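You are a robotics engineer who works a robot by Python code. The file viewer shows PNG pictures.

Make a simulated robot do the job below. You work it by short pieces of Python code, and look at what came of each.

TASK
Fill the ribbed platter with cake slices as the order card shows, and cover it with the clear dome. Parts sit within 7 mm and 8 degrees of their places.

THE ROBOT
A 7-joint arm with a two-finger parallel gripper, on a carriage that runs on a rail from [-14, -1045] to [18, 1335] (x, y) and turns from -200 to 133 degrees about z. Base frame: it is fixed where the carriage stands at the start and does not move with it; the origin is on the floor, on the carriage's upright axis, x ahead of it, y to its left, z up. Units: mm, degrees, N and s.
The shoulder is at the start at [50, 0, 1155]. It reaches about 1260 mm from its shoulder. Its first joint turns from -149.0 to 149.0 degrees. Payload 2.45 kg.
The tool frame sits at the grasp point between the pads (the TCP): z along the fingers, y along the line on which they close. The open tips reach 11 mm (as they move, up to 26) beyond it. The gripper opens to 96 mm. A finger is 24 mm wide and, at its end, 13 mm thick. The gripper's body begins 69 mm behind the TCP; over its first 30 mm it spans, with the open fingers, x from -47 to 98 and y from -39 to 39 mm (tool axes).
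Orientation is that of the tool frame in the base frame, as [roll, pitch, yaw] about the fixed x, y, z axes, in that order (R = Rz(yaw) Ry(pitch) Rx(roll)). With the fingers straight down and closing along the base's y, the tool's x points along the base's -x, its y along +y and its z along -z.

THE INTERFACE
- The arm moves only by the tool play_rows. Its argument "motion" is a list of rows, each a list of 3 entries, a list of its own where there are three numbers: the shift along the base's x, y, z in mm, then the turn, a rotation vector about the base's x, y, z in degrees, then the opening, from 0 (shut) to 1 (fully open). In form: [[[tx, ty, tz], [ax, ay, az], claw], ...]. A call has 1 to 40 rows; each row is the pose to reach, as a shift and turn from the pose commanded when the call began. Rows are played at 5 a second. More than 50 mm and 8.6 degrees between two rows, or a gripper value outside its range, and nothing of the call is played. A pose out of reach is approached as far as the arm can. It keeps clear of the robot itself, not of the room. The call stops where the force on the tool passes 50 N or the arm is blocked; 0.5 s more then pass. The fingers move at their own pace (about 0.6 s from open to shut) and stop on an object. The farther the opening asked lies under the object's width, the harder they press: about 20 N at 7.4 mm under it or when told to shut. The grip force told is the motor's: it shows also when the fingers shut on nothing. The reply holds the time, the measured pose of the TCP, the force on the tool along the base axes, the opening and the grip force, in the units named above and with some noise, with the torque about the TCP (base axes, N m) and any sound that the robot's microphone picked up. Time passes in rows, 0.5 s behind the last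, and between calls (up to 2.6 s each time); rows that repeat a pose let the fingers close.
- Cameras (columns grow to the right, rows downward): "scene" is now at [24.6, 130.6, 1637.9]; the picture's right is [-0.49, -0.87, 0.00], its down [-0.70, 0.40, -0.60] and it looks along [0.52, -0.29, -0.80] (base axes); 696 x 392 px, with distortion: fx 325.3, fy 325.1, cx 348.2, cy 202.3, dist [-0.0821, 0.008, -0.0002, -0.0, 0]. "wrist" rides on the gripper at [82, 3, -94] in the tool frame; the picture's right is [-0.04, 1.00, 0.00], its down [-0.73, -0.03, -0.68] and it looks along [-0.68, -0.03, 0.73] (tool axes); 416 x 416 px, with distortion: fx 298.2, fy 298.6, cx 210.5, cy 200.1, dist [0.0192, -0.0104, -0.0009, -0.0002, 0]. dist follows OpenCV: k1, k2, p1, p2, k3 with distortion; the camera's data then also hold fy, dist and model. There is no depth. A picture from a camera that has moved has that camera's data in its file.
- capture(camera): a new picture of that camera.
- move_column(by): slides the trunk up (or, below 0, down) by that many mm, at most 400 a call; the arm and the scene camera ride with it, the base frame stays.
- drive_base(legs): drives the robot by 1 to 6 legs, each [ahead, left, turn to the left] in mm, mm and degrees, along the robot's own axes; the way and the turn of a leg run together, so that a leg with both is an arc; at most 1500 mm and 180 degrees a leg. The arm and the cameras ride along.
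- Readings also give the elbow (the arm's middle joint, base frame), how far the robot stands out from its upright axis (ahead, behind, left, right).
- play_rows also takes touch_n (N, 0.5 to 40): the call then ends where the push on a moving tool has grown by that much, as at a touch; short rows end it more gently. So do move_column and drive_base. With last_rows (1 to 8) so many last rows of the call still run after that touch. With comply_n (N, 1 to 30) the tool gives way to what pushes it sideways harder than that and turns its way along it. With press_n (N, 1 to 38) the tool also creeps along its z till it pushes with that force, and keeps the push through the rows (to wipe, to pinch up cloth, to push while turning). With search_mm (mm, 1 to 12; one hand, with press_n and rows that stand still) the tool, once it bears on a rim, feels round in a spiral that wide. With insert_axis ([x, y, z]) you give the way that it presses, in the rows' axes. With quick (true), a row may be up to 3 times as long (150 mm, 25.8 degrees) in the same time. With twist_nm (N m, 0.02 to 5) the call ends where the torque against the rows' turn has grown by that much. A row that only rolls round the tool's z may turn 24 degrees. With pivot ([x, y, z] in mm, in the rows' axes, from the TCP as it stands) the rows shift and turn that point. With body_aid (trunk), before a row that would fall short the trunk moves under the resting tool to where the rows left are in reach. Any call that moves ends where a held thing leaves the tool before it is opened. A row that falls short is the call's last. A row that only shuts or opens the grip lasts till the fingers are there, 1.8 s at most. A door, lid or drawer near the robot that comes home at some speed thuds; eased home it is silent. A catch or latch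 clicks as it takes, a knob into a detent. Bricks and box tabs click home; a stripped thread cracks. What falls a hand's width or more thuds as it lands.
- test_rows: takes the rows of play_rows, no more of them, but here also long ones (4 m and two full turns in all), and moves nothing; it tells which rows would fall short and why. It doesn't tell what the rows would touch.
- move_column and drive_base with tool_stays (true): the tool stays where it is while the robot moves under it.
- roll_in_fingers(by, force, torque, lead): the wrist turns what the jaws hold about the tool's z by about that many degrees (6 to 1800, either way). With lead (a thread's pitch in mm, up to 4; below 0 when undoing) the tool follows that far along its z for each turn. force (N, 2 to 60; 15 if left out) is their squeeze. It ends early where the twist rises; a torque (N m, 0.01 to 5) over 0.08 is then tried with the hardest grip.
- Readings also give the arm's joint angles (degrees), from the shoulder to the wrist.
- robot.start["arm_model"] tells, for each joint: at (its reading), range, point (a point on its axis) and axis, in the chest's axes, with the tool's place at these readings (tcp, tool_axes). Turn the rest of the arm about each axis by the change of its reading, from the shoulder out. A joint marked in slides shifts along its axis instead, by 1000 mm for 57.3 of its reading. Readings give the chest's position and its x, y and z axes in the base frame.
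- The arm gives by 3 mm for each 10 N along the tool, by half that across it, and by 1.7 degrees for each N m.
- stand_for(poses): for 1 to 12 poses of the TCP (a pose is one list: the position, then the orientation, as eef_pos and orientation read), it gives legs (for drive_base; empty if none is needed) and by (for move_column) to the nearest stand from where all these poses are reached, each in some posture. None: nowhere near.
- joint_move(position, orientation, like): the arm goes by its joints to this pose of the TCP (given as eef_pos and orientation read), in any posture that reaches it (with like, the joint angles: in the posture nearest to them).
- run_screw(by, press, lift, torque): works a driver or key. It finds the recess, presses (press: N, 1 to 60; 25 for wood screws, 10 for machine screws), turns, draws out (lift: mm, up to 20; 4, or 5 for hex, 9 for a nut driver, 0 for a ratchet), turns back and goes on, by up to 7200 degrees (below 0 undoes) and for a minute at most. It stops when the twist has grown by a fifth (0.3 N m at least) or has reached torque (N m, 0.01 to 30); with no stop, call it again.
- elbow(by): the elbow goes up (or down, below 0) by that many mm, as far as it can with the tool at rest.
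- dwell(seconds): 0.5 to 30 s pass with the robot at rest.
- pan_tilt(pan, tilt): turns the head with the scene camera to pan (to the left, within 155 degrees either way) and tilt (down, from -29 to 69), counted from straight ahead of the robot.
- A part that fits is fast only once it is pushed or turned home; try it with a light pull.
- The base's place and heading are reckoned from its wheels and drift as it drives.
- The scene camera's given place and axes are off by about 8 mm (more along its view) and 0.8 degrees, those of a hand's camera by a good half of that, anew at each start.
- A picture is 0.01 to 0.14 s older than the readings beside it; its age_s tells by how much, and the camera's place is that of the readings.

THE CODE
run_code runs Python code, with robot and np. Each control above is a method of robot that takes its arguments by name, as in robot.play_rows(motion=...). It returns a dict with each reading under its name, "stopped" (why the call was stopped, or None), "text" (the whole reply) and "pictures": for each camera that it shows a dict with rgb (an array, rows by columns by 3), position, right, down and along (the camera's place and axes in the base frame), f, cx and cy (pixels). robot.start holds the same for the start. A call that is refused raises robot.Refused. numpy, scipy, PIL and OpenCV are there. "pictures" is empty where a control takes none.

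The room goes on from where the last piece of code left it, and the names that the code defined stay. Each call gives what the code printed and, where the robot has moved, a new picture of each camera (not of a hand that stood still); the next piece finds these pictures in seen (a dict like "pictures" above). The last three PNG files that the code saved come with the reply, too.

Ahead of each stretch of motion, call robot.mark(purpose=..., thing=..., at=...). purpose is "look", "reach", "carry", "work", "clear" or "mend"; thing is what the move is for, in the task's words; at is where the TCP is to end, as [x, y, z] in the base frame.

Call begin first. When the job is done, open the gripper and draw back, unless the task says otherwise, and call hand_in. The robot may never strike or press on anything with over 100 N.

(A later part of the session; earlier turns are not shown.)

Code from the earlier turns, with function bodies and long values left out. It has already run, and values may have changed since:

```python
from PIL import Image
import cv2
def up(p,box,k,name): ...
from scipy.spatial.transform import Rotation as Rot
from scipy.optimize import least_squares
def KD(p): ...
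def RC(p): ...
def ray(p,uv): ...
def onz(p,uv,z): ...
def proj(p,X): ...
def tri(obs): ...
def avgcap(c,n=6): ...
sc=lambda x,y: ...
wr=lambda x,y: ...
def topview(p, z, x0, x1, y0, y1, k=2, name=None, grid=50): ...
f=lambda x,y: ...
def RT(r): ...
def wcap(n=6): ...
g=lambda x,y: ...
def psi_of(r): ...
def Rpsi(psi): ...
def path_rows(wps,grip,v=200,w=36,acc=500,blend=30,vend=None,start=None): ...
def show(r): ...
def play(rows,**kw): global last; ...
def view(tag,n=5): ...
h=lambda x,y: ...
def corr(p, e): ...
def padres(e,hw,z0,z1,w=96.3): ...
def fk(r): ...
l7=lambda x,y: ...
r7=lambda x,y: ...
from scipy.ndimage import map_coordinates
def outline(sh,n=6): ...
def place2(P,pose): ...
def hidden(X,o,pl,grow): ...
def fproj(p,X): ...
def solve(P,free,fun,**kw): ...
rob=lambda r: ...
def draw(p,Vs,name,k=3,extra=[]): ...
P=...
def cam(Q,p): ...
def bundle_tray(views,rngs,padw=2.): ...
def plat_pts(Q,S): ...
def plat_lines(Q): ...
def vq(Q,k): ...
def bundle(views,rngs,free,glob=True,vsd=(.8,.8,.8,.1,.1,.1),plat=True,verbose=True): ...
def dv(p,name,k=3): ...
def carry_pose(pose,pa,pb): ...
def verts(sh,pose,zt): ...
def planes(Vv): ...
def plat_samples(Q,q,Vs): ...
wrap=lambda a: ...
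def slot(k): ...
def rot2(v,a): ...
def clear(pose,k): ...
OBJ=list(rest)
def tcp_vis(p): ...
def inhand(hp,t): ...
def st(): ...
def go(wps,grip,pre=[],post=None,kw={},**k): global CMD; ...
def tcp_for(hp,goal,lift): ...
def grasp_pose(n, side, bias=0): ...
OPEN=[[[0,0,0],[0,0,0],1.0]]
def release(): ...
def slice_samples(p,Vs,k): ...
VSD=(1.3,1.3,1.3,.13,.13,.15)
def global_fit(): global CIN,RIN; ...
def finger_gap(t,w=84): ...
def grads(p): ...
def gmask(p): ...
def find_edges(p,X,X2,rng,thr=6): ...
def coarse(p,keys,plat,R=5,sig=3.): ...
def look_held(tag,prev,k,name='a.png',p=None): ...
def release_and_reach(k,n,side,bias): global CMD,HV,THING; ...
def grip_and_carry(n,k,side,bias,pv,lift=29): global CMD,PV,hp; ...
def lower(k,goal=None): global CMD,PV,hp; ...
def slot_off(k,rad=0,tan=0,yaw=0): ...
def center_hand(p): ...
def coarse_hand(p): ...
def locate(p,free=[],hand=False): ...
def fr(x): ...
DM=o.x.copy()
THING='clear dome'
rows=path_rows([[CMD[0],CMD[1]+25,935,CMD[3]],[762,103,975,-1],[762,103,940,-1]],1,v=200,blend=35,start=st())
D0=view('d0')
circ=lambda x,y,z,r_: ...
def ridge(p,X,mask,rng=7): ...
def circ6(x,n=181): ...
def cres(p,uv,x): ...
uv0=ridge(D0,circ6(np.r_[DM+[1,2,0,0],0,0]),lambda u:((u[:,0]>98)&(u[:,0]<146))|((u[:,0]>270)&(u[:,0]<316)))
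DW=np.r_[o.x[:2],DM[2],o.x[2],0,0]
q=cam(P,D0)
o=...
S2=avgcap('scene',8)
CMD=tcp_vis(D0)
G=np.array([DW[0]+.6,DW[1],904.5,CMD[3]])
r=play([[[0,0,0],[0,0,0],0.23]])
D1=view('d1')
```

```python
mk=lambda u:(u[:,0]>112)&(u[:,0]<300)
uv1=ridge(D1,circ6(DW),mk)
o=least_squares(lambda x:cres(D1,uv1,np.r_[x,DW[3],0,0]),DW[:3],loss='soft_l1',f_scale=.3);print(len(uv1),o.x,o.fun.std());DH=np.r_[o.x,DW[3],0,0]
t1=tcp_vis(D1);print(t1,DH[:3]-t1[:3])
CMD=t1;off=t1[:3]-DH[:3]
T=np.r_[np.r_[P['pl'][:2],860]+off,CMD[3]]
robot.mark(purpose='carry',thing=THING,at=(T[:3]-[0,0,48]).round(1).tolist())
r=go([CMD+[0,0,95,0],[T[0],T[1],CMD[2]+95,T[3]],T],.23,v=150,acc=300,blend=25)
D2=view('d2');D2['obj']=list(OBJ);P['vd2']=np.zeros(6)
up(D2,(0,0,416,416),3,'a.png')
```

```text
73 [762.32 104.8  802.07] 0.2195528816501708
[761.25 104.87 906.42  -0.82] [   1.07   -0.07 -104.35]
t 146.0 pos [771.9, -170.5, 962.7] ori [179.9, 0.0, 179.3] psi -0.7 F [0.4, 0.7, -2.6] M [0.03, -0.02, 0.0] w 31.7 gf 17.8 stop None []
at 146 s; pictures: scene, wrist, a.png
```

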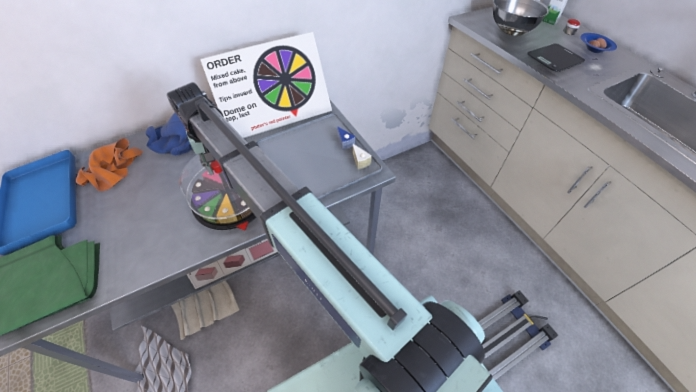

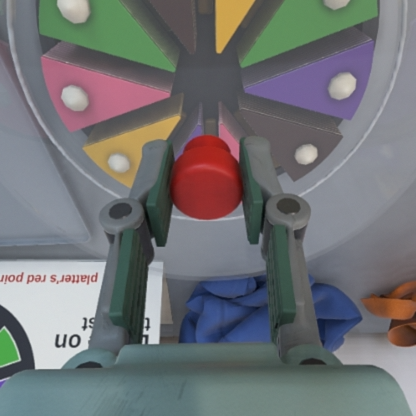

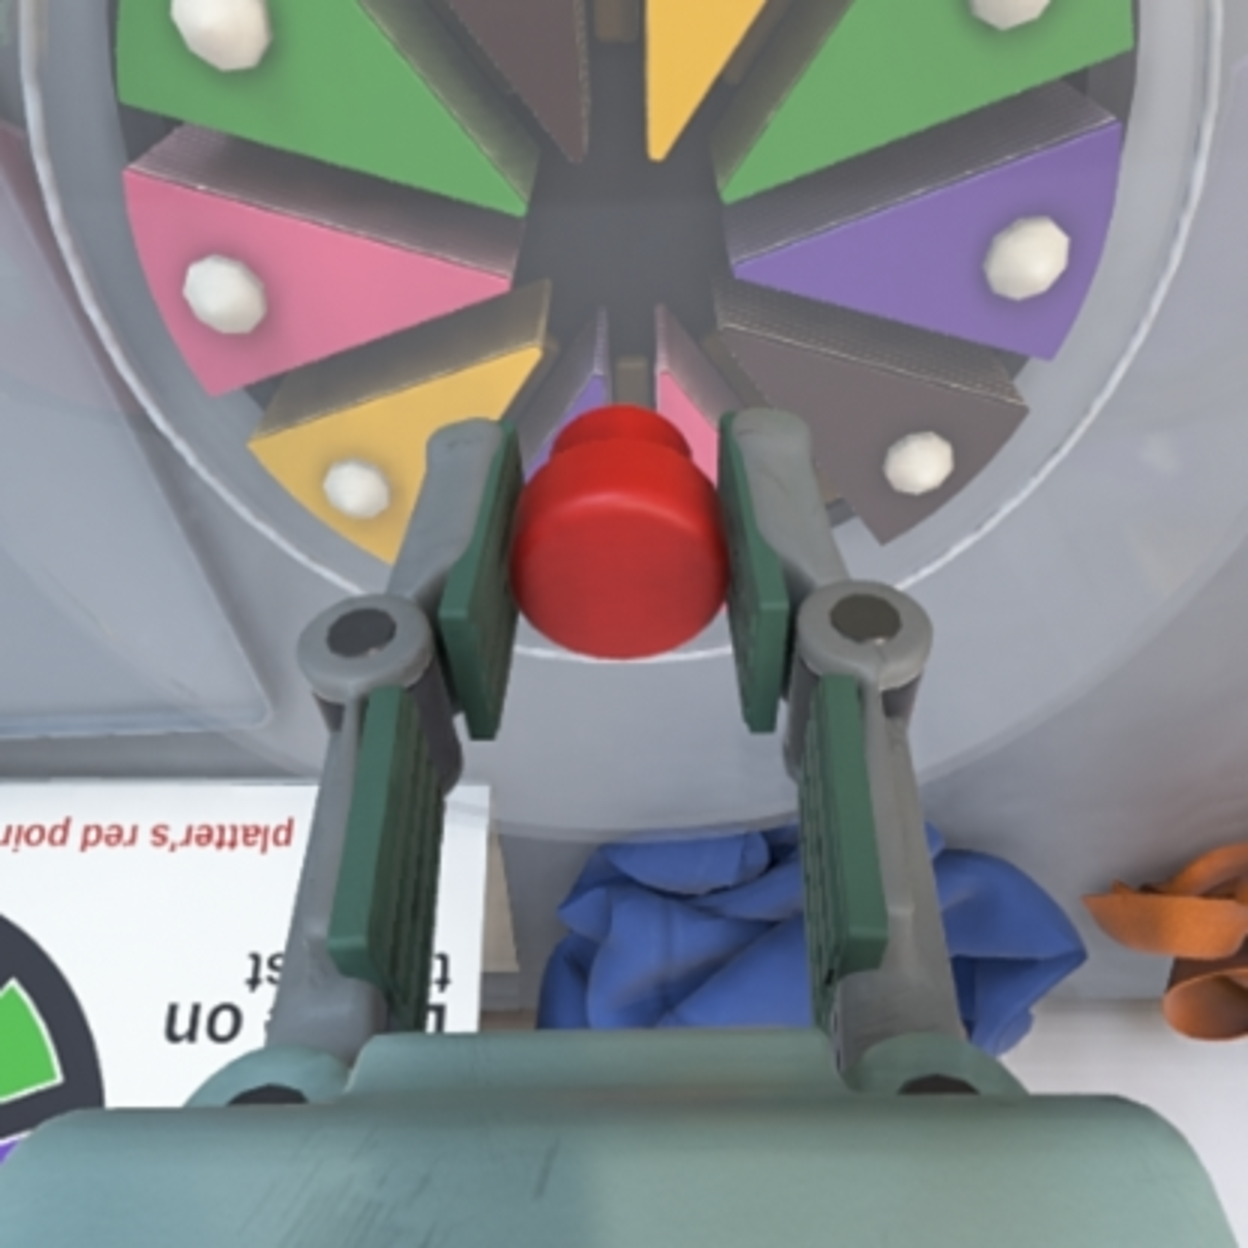

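```python
GD=np.zeros((416,416),np.uint8)
cv2.fillPoly(GD,[(np.array([(425,420),(560,410),(620,400),(810,410),(850,580),(935,610),(915,720),(970,1040),(1248,1100),(1248,1248),(0,1248),(0,1100),(270,1050),(315,710),(295,630),(385,590)])/3).astype(np.int32)],1);GD=cv2.dilate(GD,np.ones((7,7),np.uint8))
_gm2=gmask
def gmask(p): return GD if p.get('w',96)<40 else _gm2(p)
def dome_look(p):
    locate(p);qa,qb=cam(P,D1),cam(P,p);R=RC(qb)@RC(qa).T;c=np.r_[R@(DH[:3]-qa['position'])+qb['position'],DH[3:]]
    uv=ridge(p,circ6(c),mk,3)
    o=least_squares(lambda x:cres(p,uv,np.r_[x,DH[3:]]),c[:3],loss='soft_l1',f_scale=.3)
    ref=np.r_[P['pl'][:2],P['ps'][0]];print('carried',c[:3]-ref,'fit',o.x-ref,len(uv),o.fun.std())
    draw(qb,{m:vq(P,m) for m in p['obj']},'a.png',3,[circ6(np.r_[o.x,DH[3:]])]+plat_lines(P)[1:3]);return (o.x+c[:3])/2-ref
de=dome_look(D2)
```

```text
fit n 258 rms 0.29
view d2 [ 0.1  -0.47  0.52  0.07 -0.05  0.02] score 0.57
carried [-0.95 -0.17 48.02] fit [-1.37  0.1  47.67] 73 0.20472878370960892
at 146 s; pictures: a.png
```

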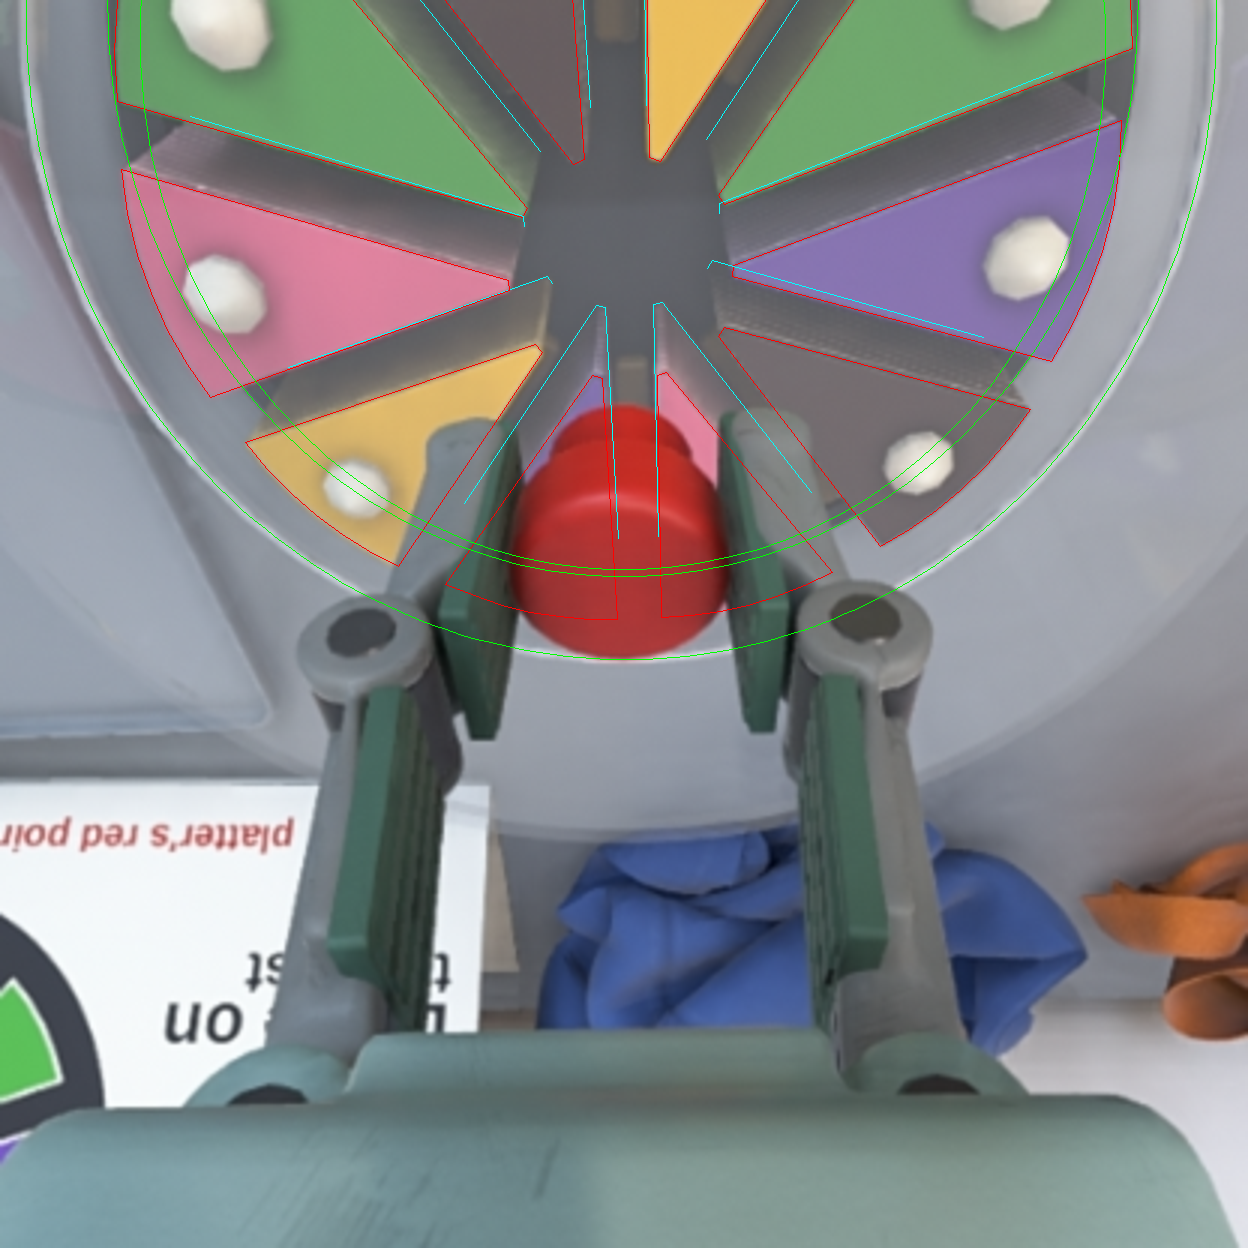

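```python
CMD=tcp_vis(D2);T=CMD-np.r_[de[0],de[1],de[2]+1.5,0]
r=go([T+[0,0,40,0],T],.23,v=30,acc=60,blend=3,kw=dict(touch_n=4))
D3=view('d3');D3['obj']=list(OBJ);de=dome_look(D3);up(D3,(0,0,416,416),3,'b.png')
S3=avgcap('scene',8);S3['tag']='s3';up(S3,(175,145,285,240),10,'c.png')
```

```text
t 148.5 pos [772.8, -169.6, 917.7] ori [179.9, 0.0, 179.3] psi -0.7 F [0.9, 1.1, 2.1] M [0.09, -0.03, 0.03] w 31.7 gf 17.8 stop None []
fit n 209 rms 0.29
view d3 [1.14 0.34 0.78 0.06 0.03 0.02] score 0.54
carried [0.94 0.68 1.62] fit [0.28 0.5  1.74] 8 0.660438979856992
at 149 s; pictures: scene, wrist, a.png, b.png, c.png
```

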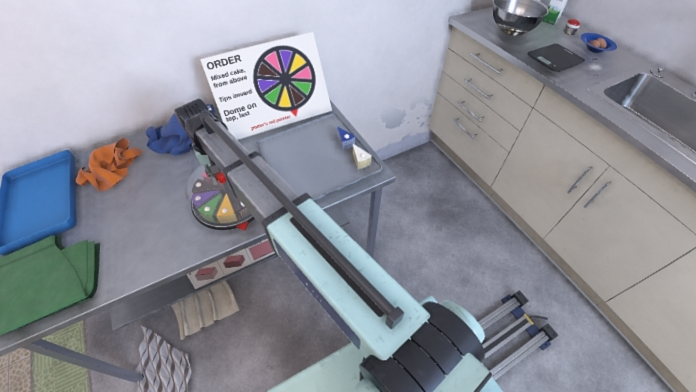

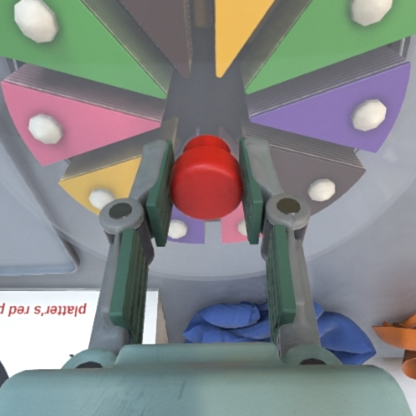

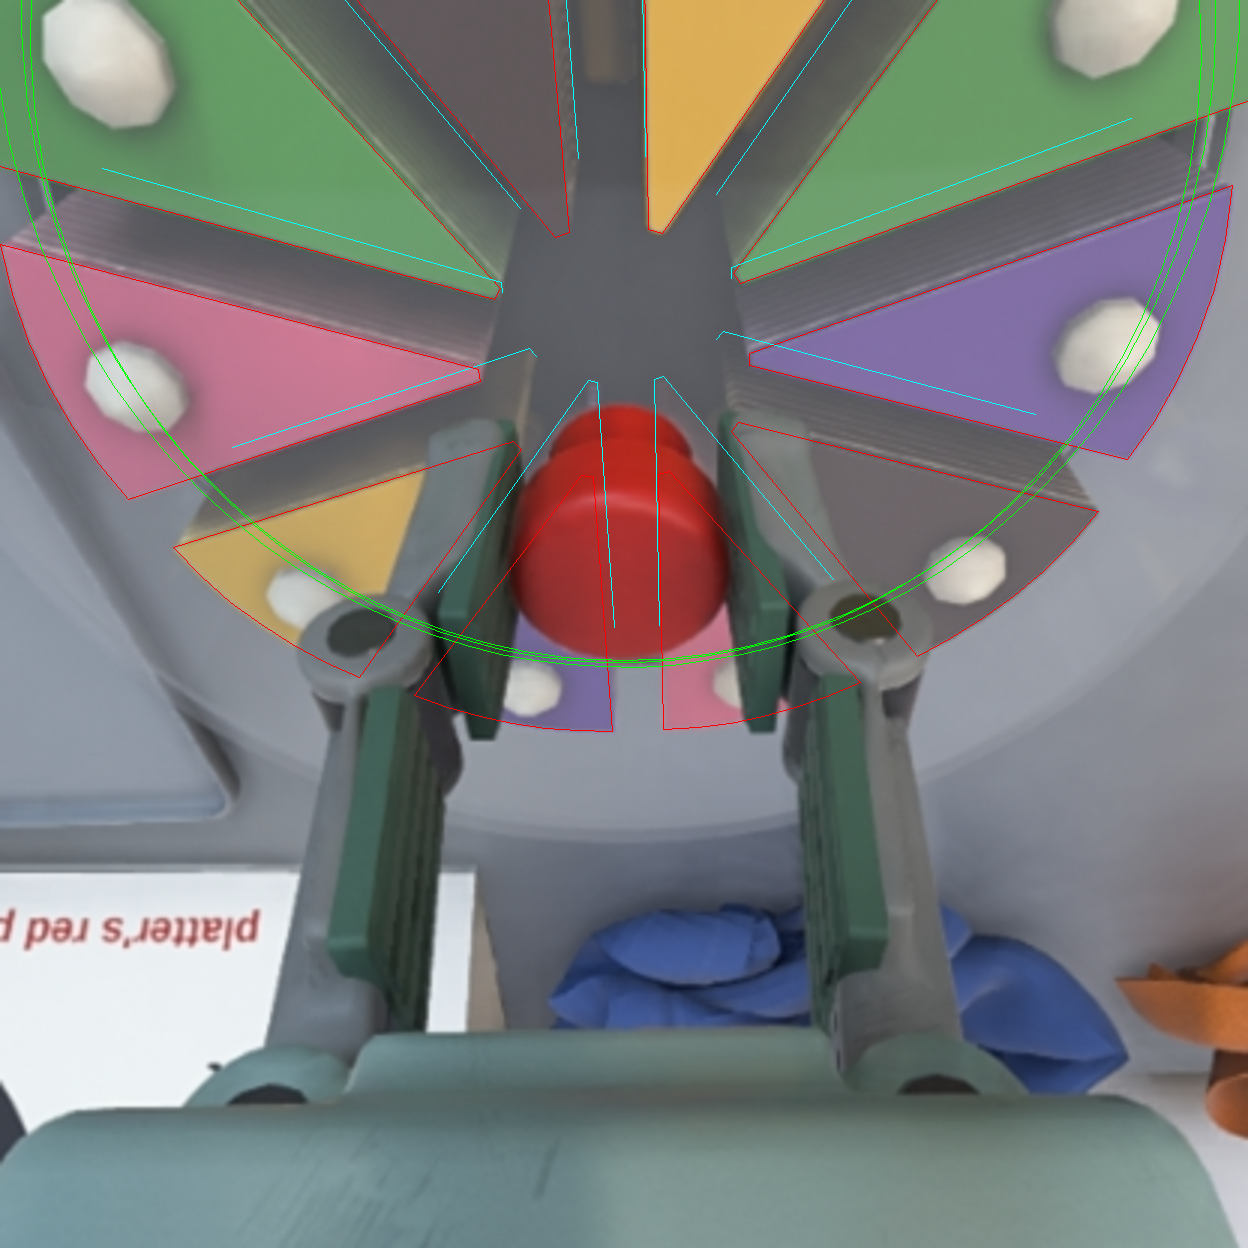

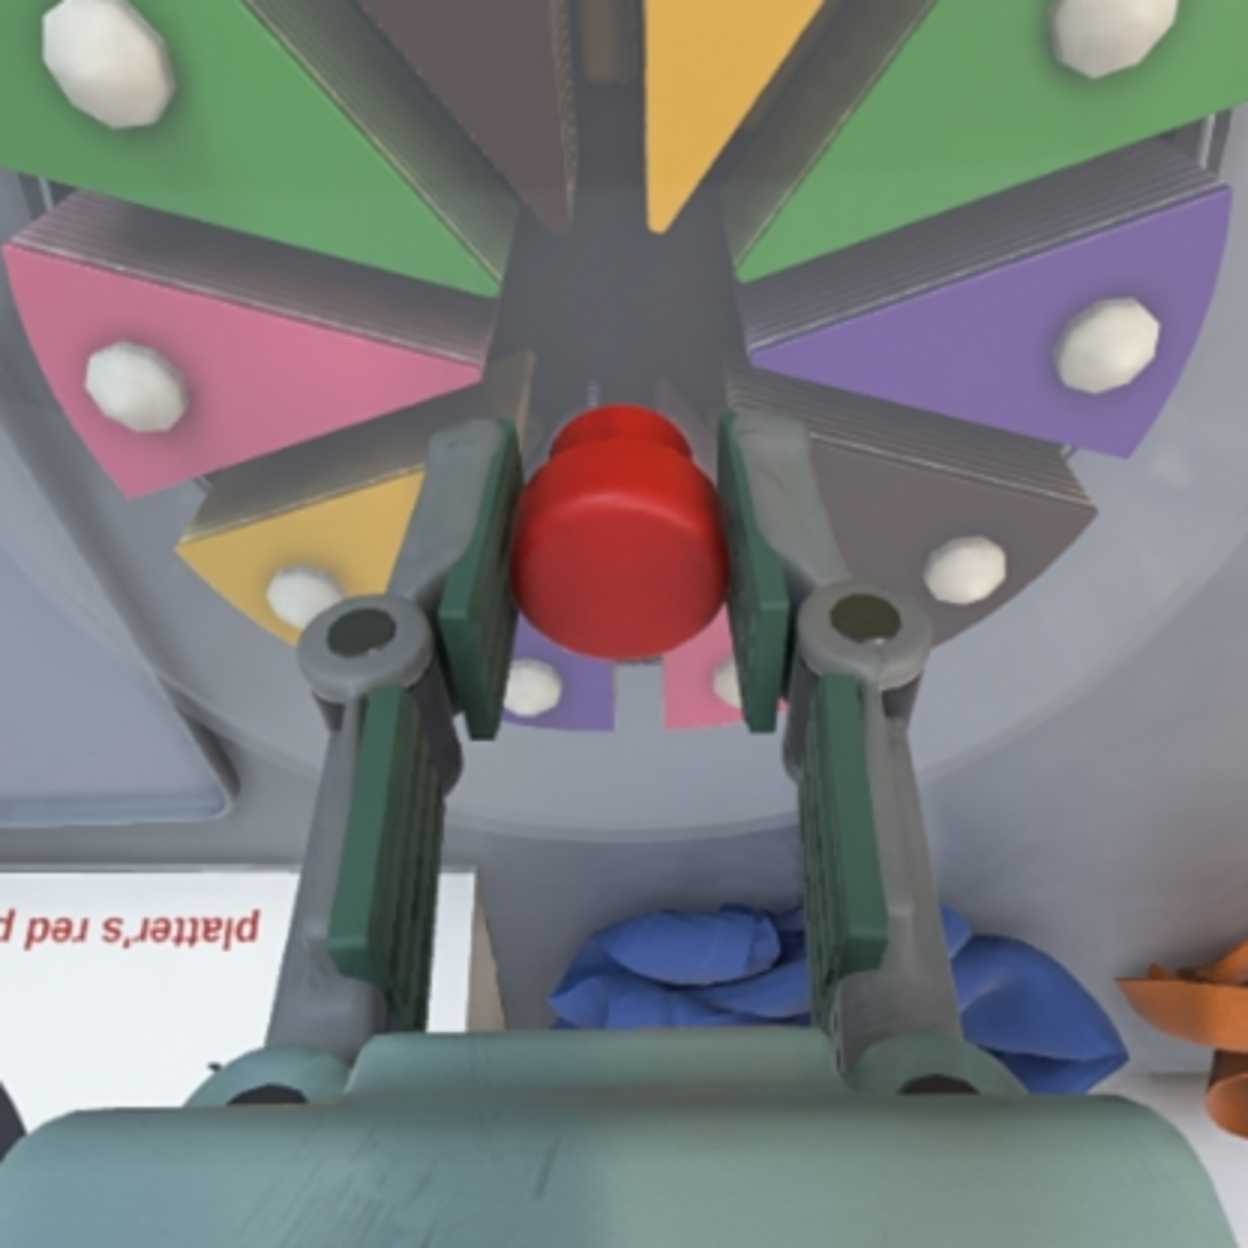

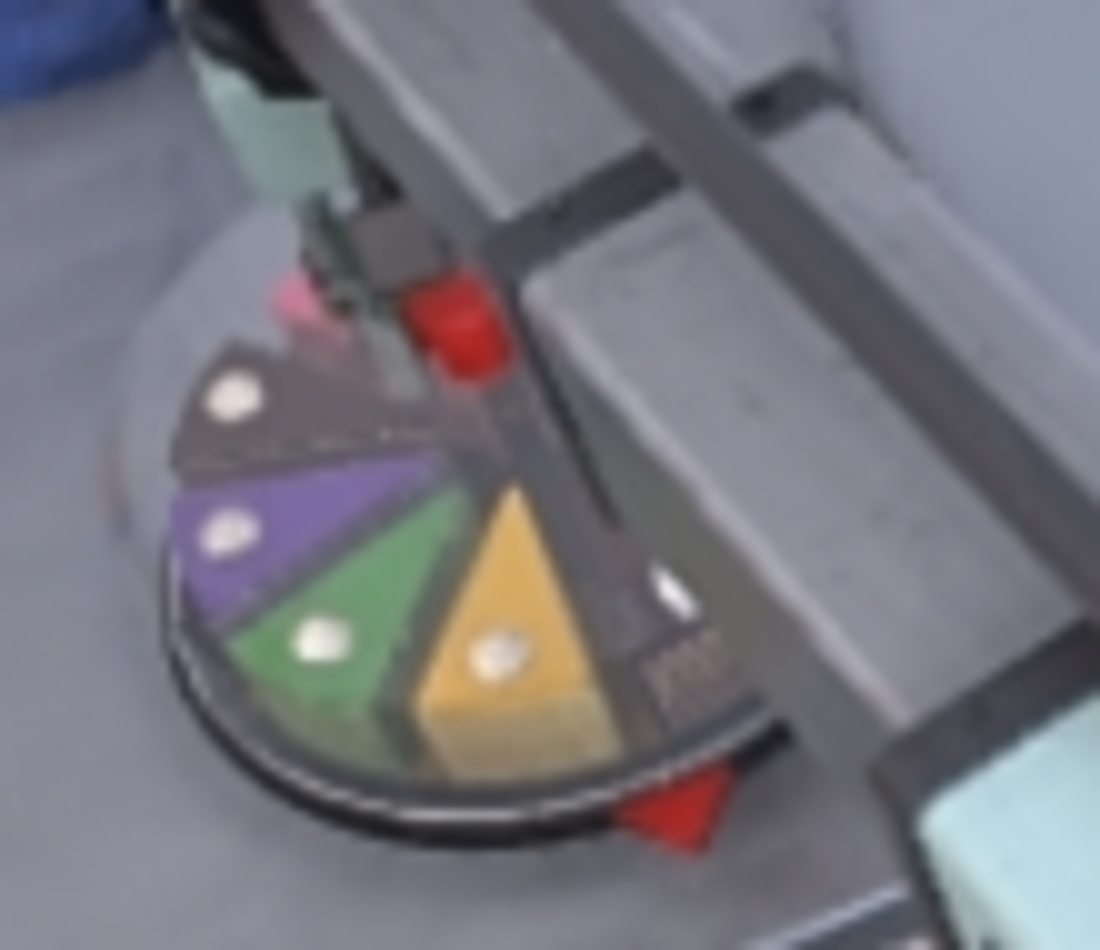

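```python
robot.mark(purpose='clear',thing=THING,at=[680,-330,1030])
r=go([CMD+[0,0,95,0],[680,-330,1030,CMD[3]]],1,pre=OPEN*2,v=180,blend=40)
S4=avgcap('scene',10);S4['tag']='s4';S4['obj']=list(OBJ)
up(S4,(175,145,285,240),10,'a.png')
sd=bundle([S4],[3,2],[],glob=False,vsd=VSD)
draw(cam(P,S4),{m:vq(P,m) for m in OBJ},'b.png',6,[circ(*P['pl'][:2],P['ps'][0]+1.5,121.4),circ(*P['pl'][:2],914,15.7)]);Image.open('b.png').crop((170*6,110*6,385*6,245*6)).save('b.png')
for k in range(10): print(k,clear(P['k%d'%k],k))
```

```text
t 152.1 pos [680.2, -328.7, 1030.3] ori [179.7, -0.1, 179.3] psi -0.7 F [-0.2, -1.0, -0.9] M [0.03, 0.0, 0.01] w 95.7 gf 0.1 stop None []
fit n 725 rms 0.4
0 err rad -0.1 tan 0.7 yaw 0.3 | gaps rib 1.4 2.8 ring 2.7
1 err rad -0.4 tan 0.5 yaw 0.2 | gaps rib 1.6 2.6 ring 3.1
2 err rad 0.4 tan 0.6 yaw -0.5 | gaps rib 1.6 2.6 ring 2.2
3 err rad 1.0 tan 0.5 yaw -0.8 | gaps rib 1.8 2.5 ring 1.7
4 err rad -0.2 tan 0.3 yaw -0.1 | gaps rib 1.9 2.5 ring 2.8
5 err rad -0.2 tan 0.2 yaw -0.0 | gaps rib 2.0 2.5 ring 2.9
6 err rad 0.5 tan 2.0 yaw 0.3 | gaps rib 0.4 4.3 ring 2.1
7 err rad -1.4 tan 0.9 yaw 0.8 | gaps rib 0.4 2.4 ring 4.0
8 err rad 0.8 tan 0.4 yaw 0.3 | gaps rib 2.0 2.8 ring 1.8
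9 err rad -0.5 tan 0.2 yaw -0.5 | gaps rib 1.8 2.0 ring 3.1
at 152 s; pictures: scene, wrist, a.png, b.png
```

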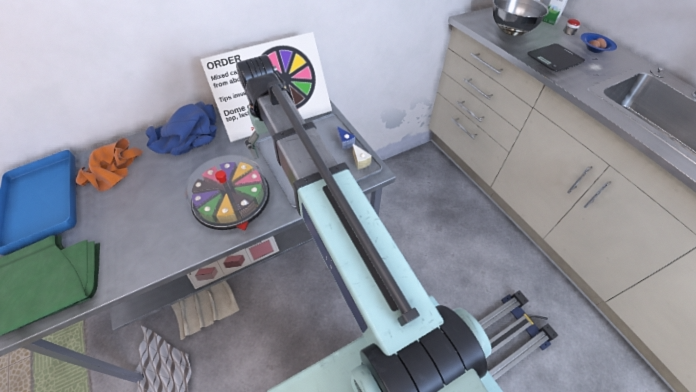

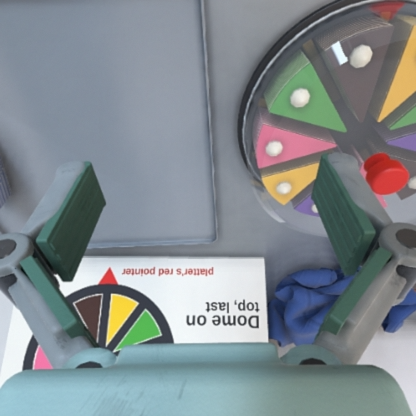

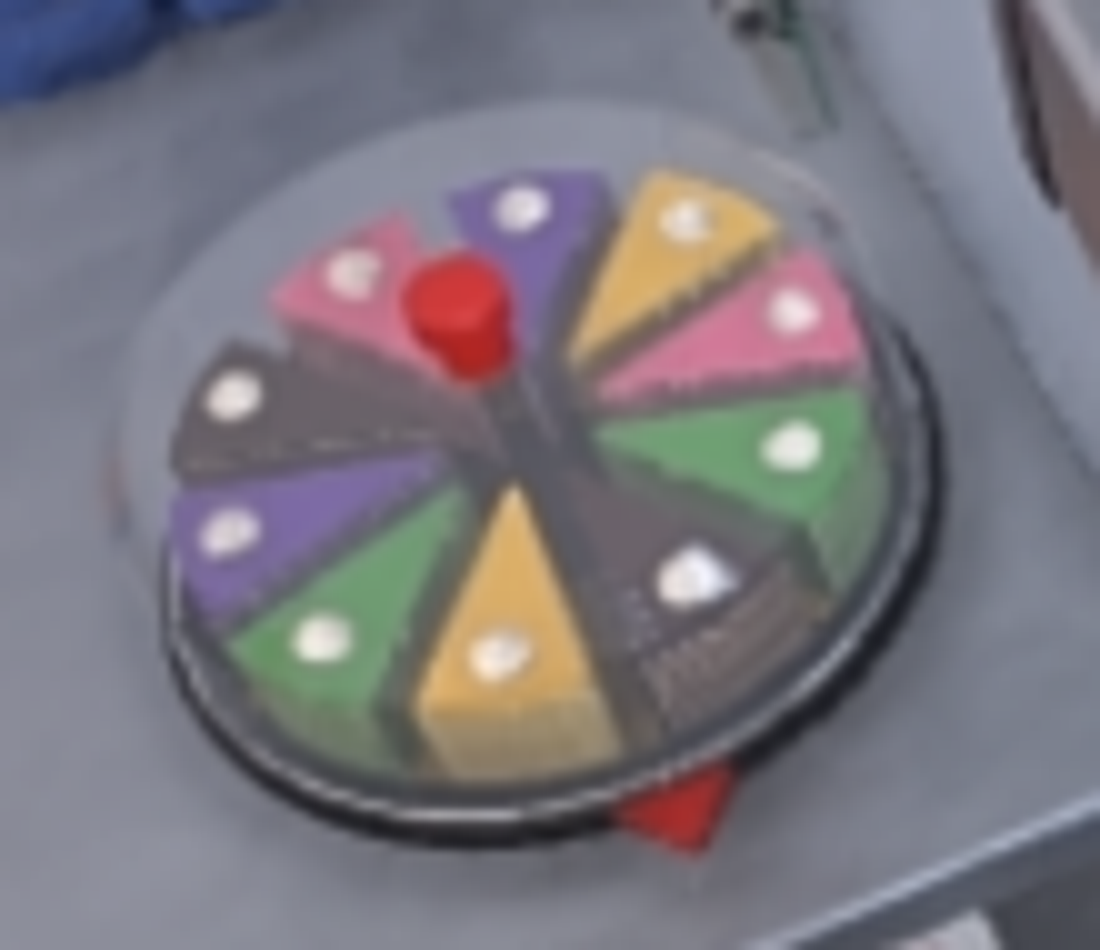

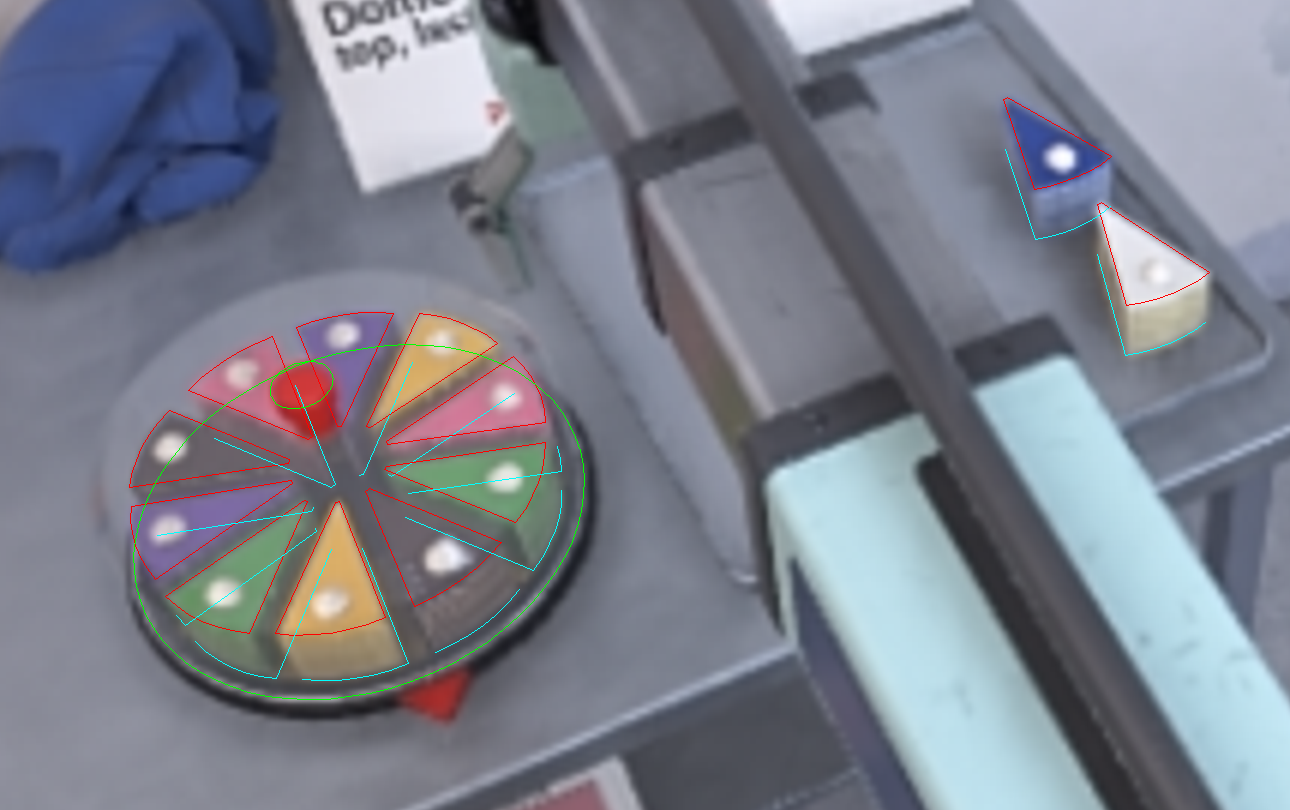

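Request:
hand_in()

```text
Handed in.
```

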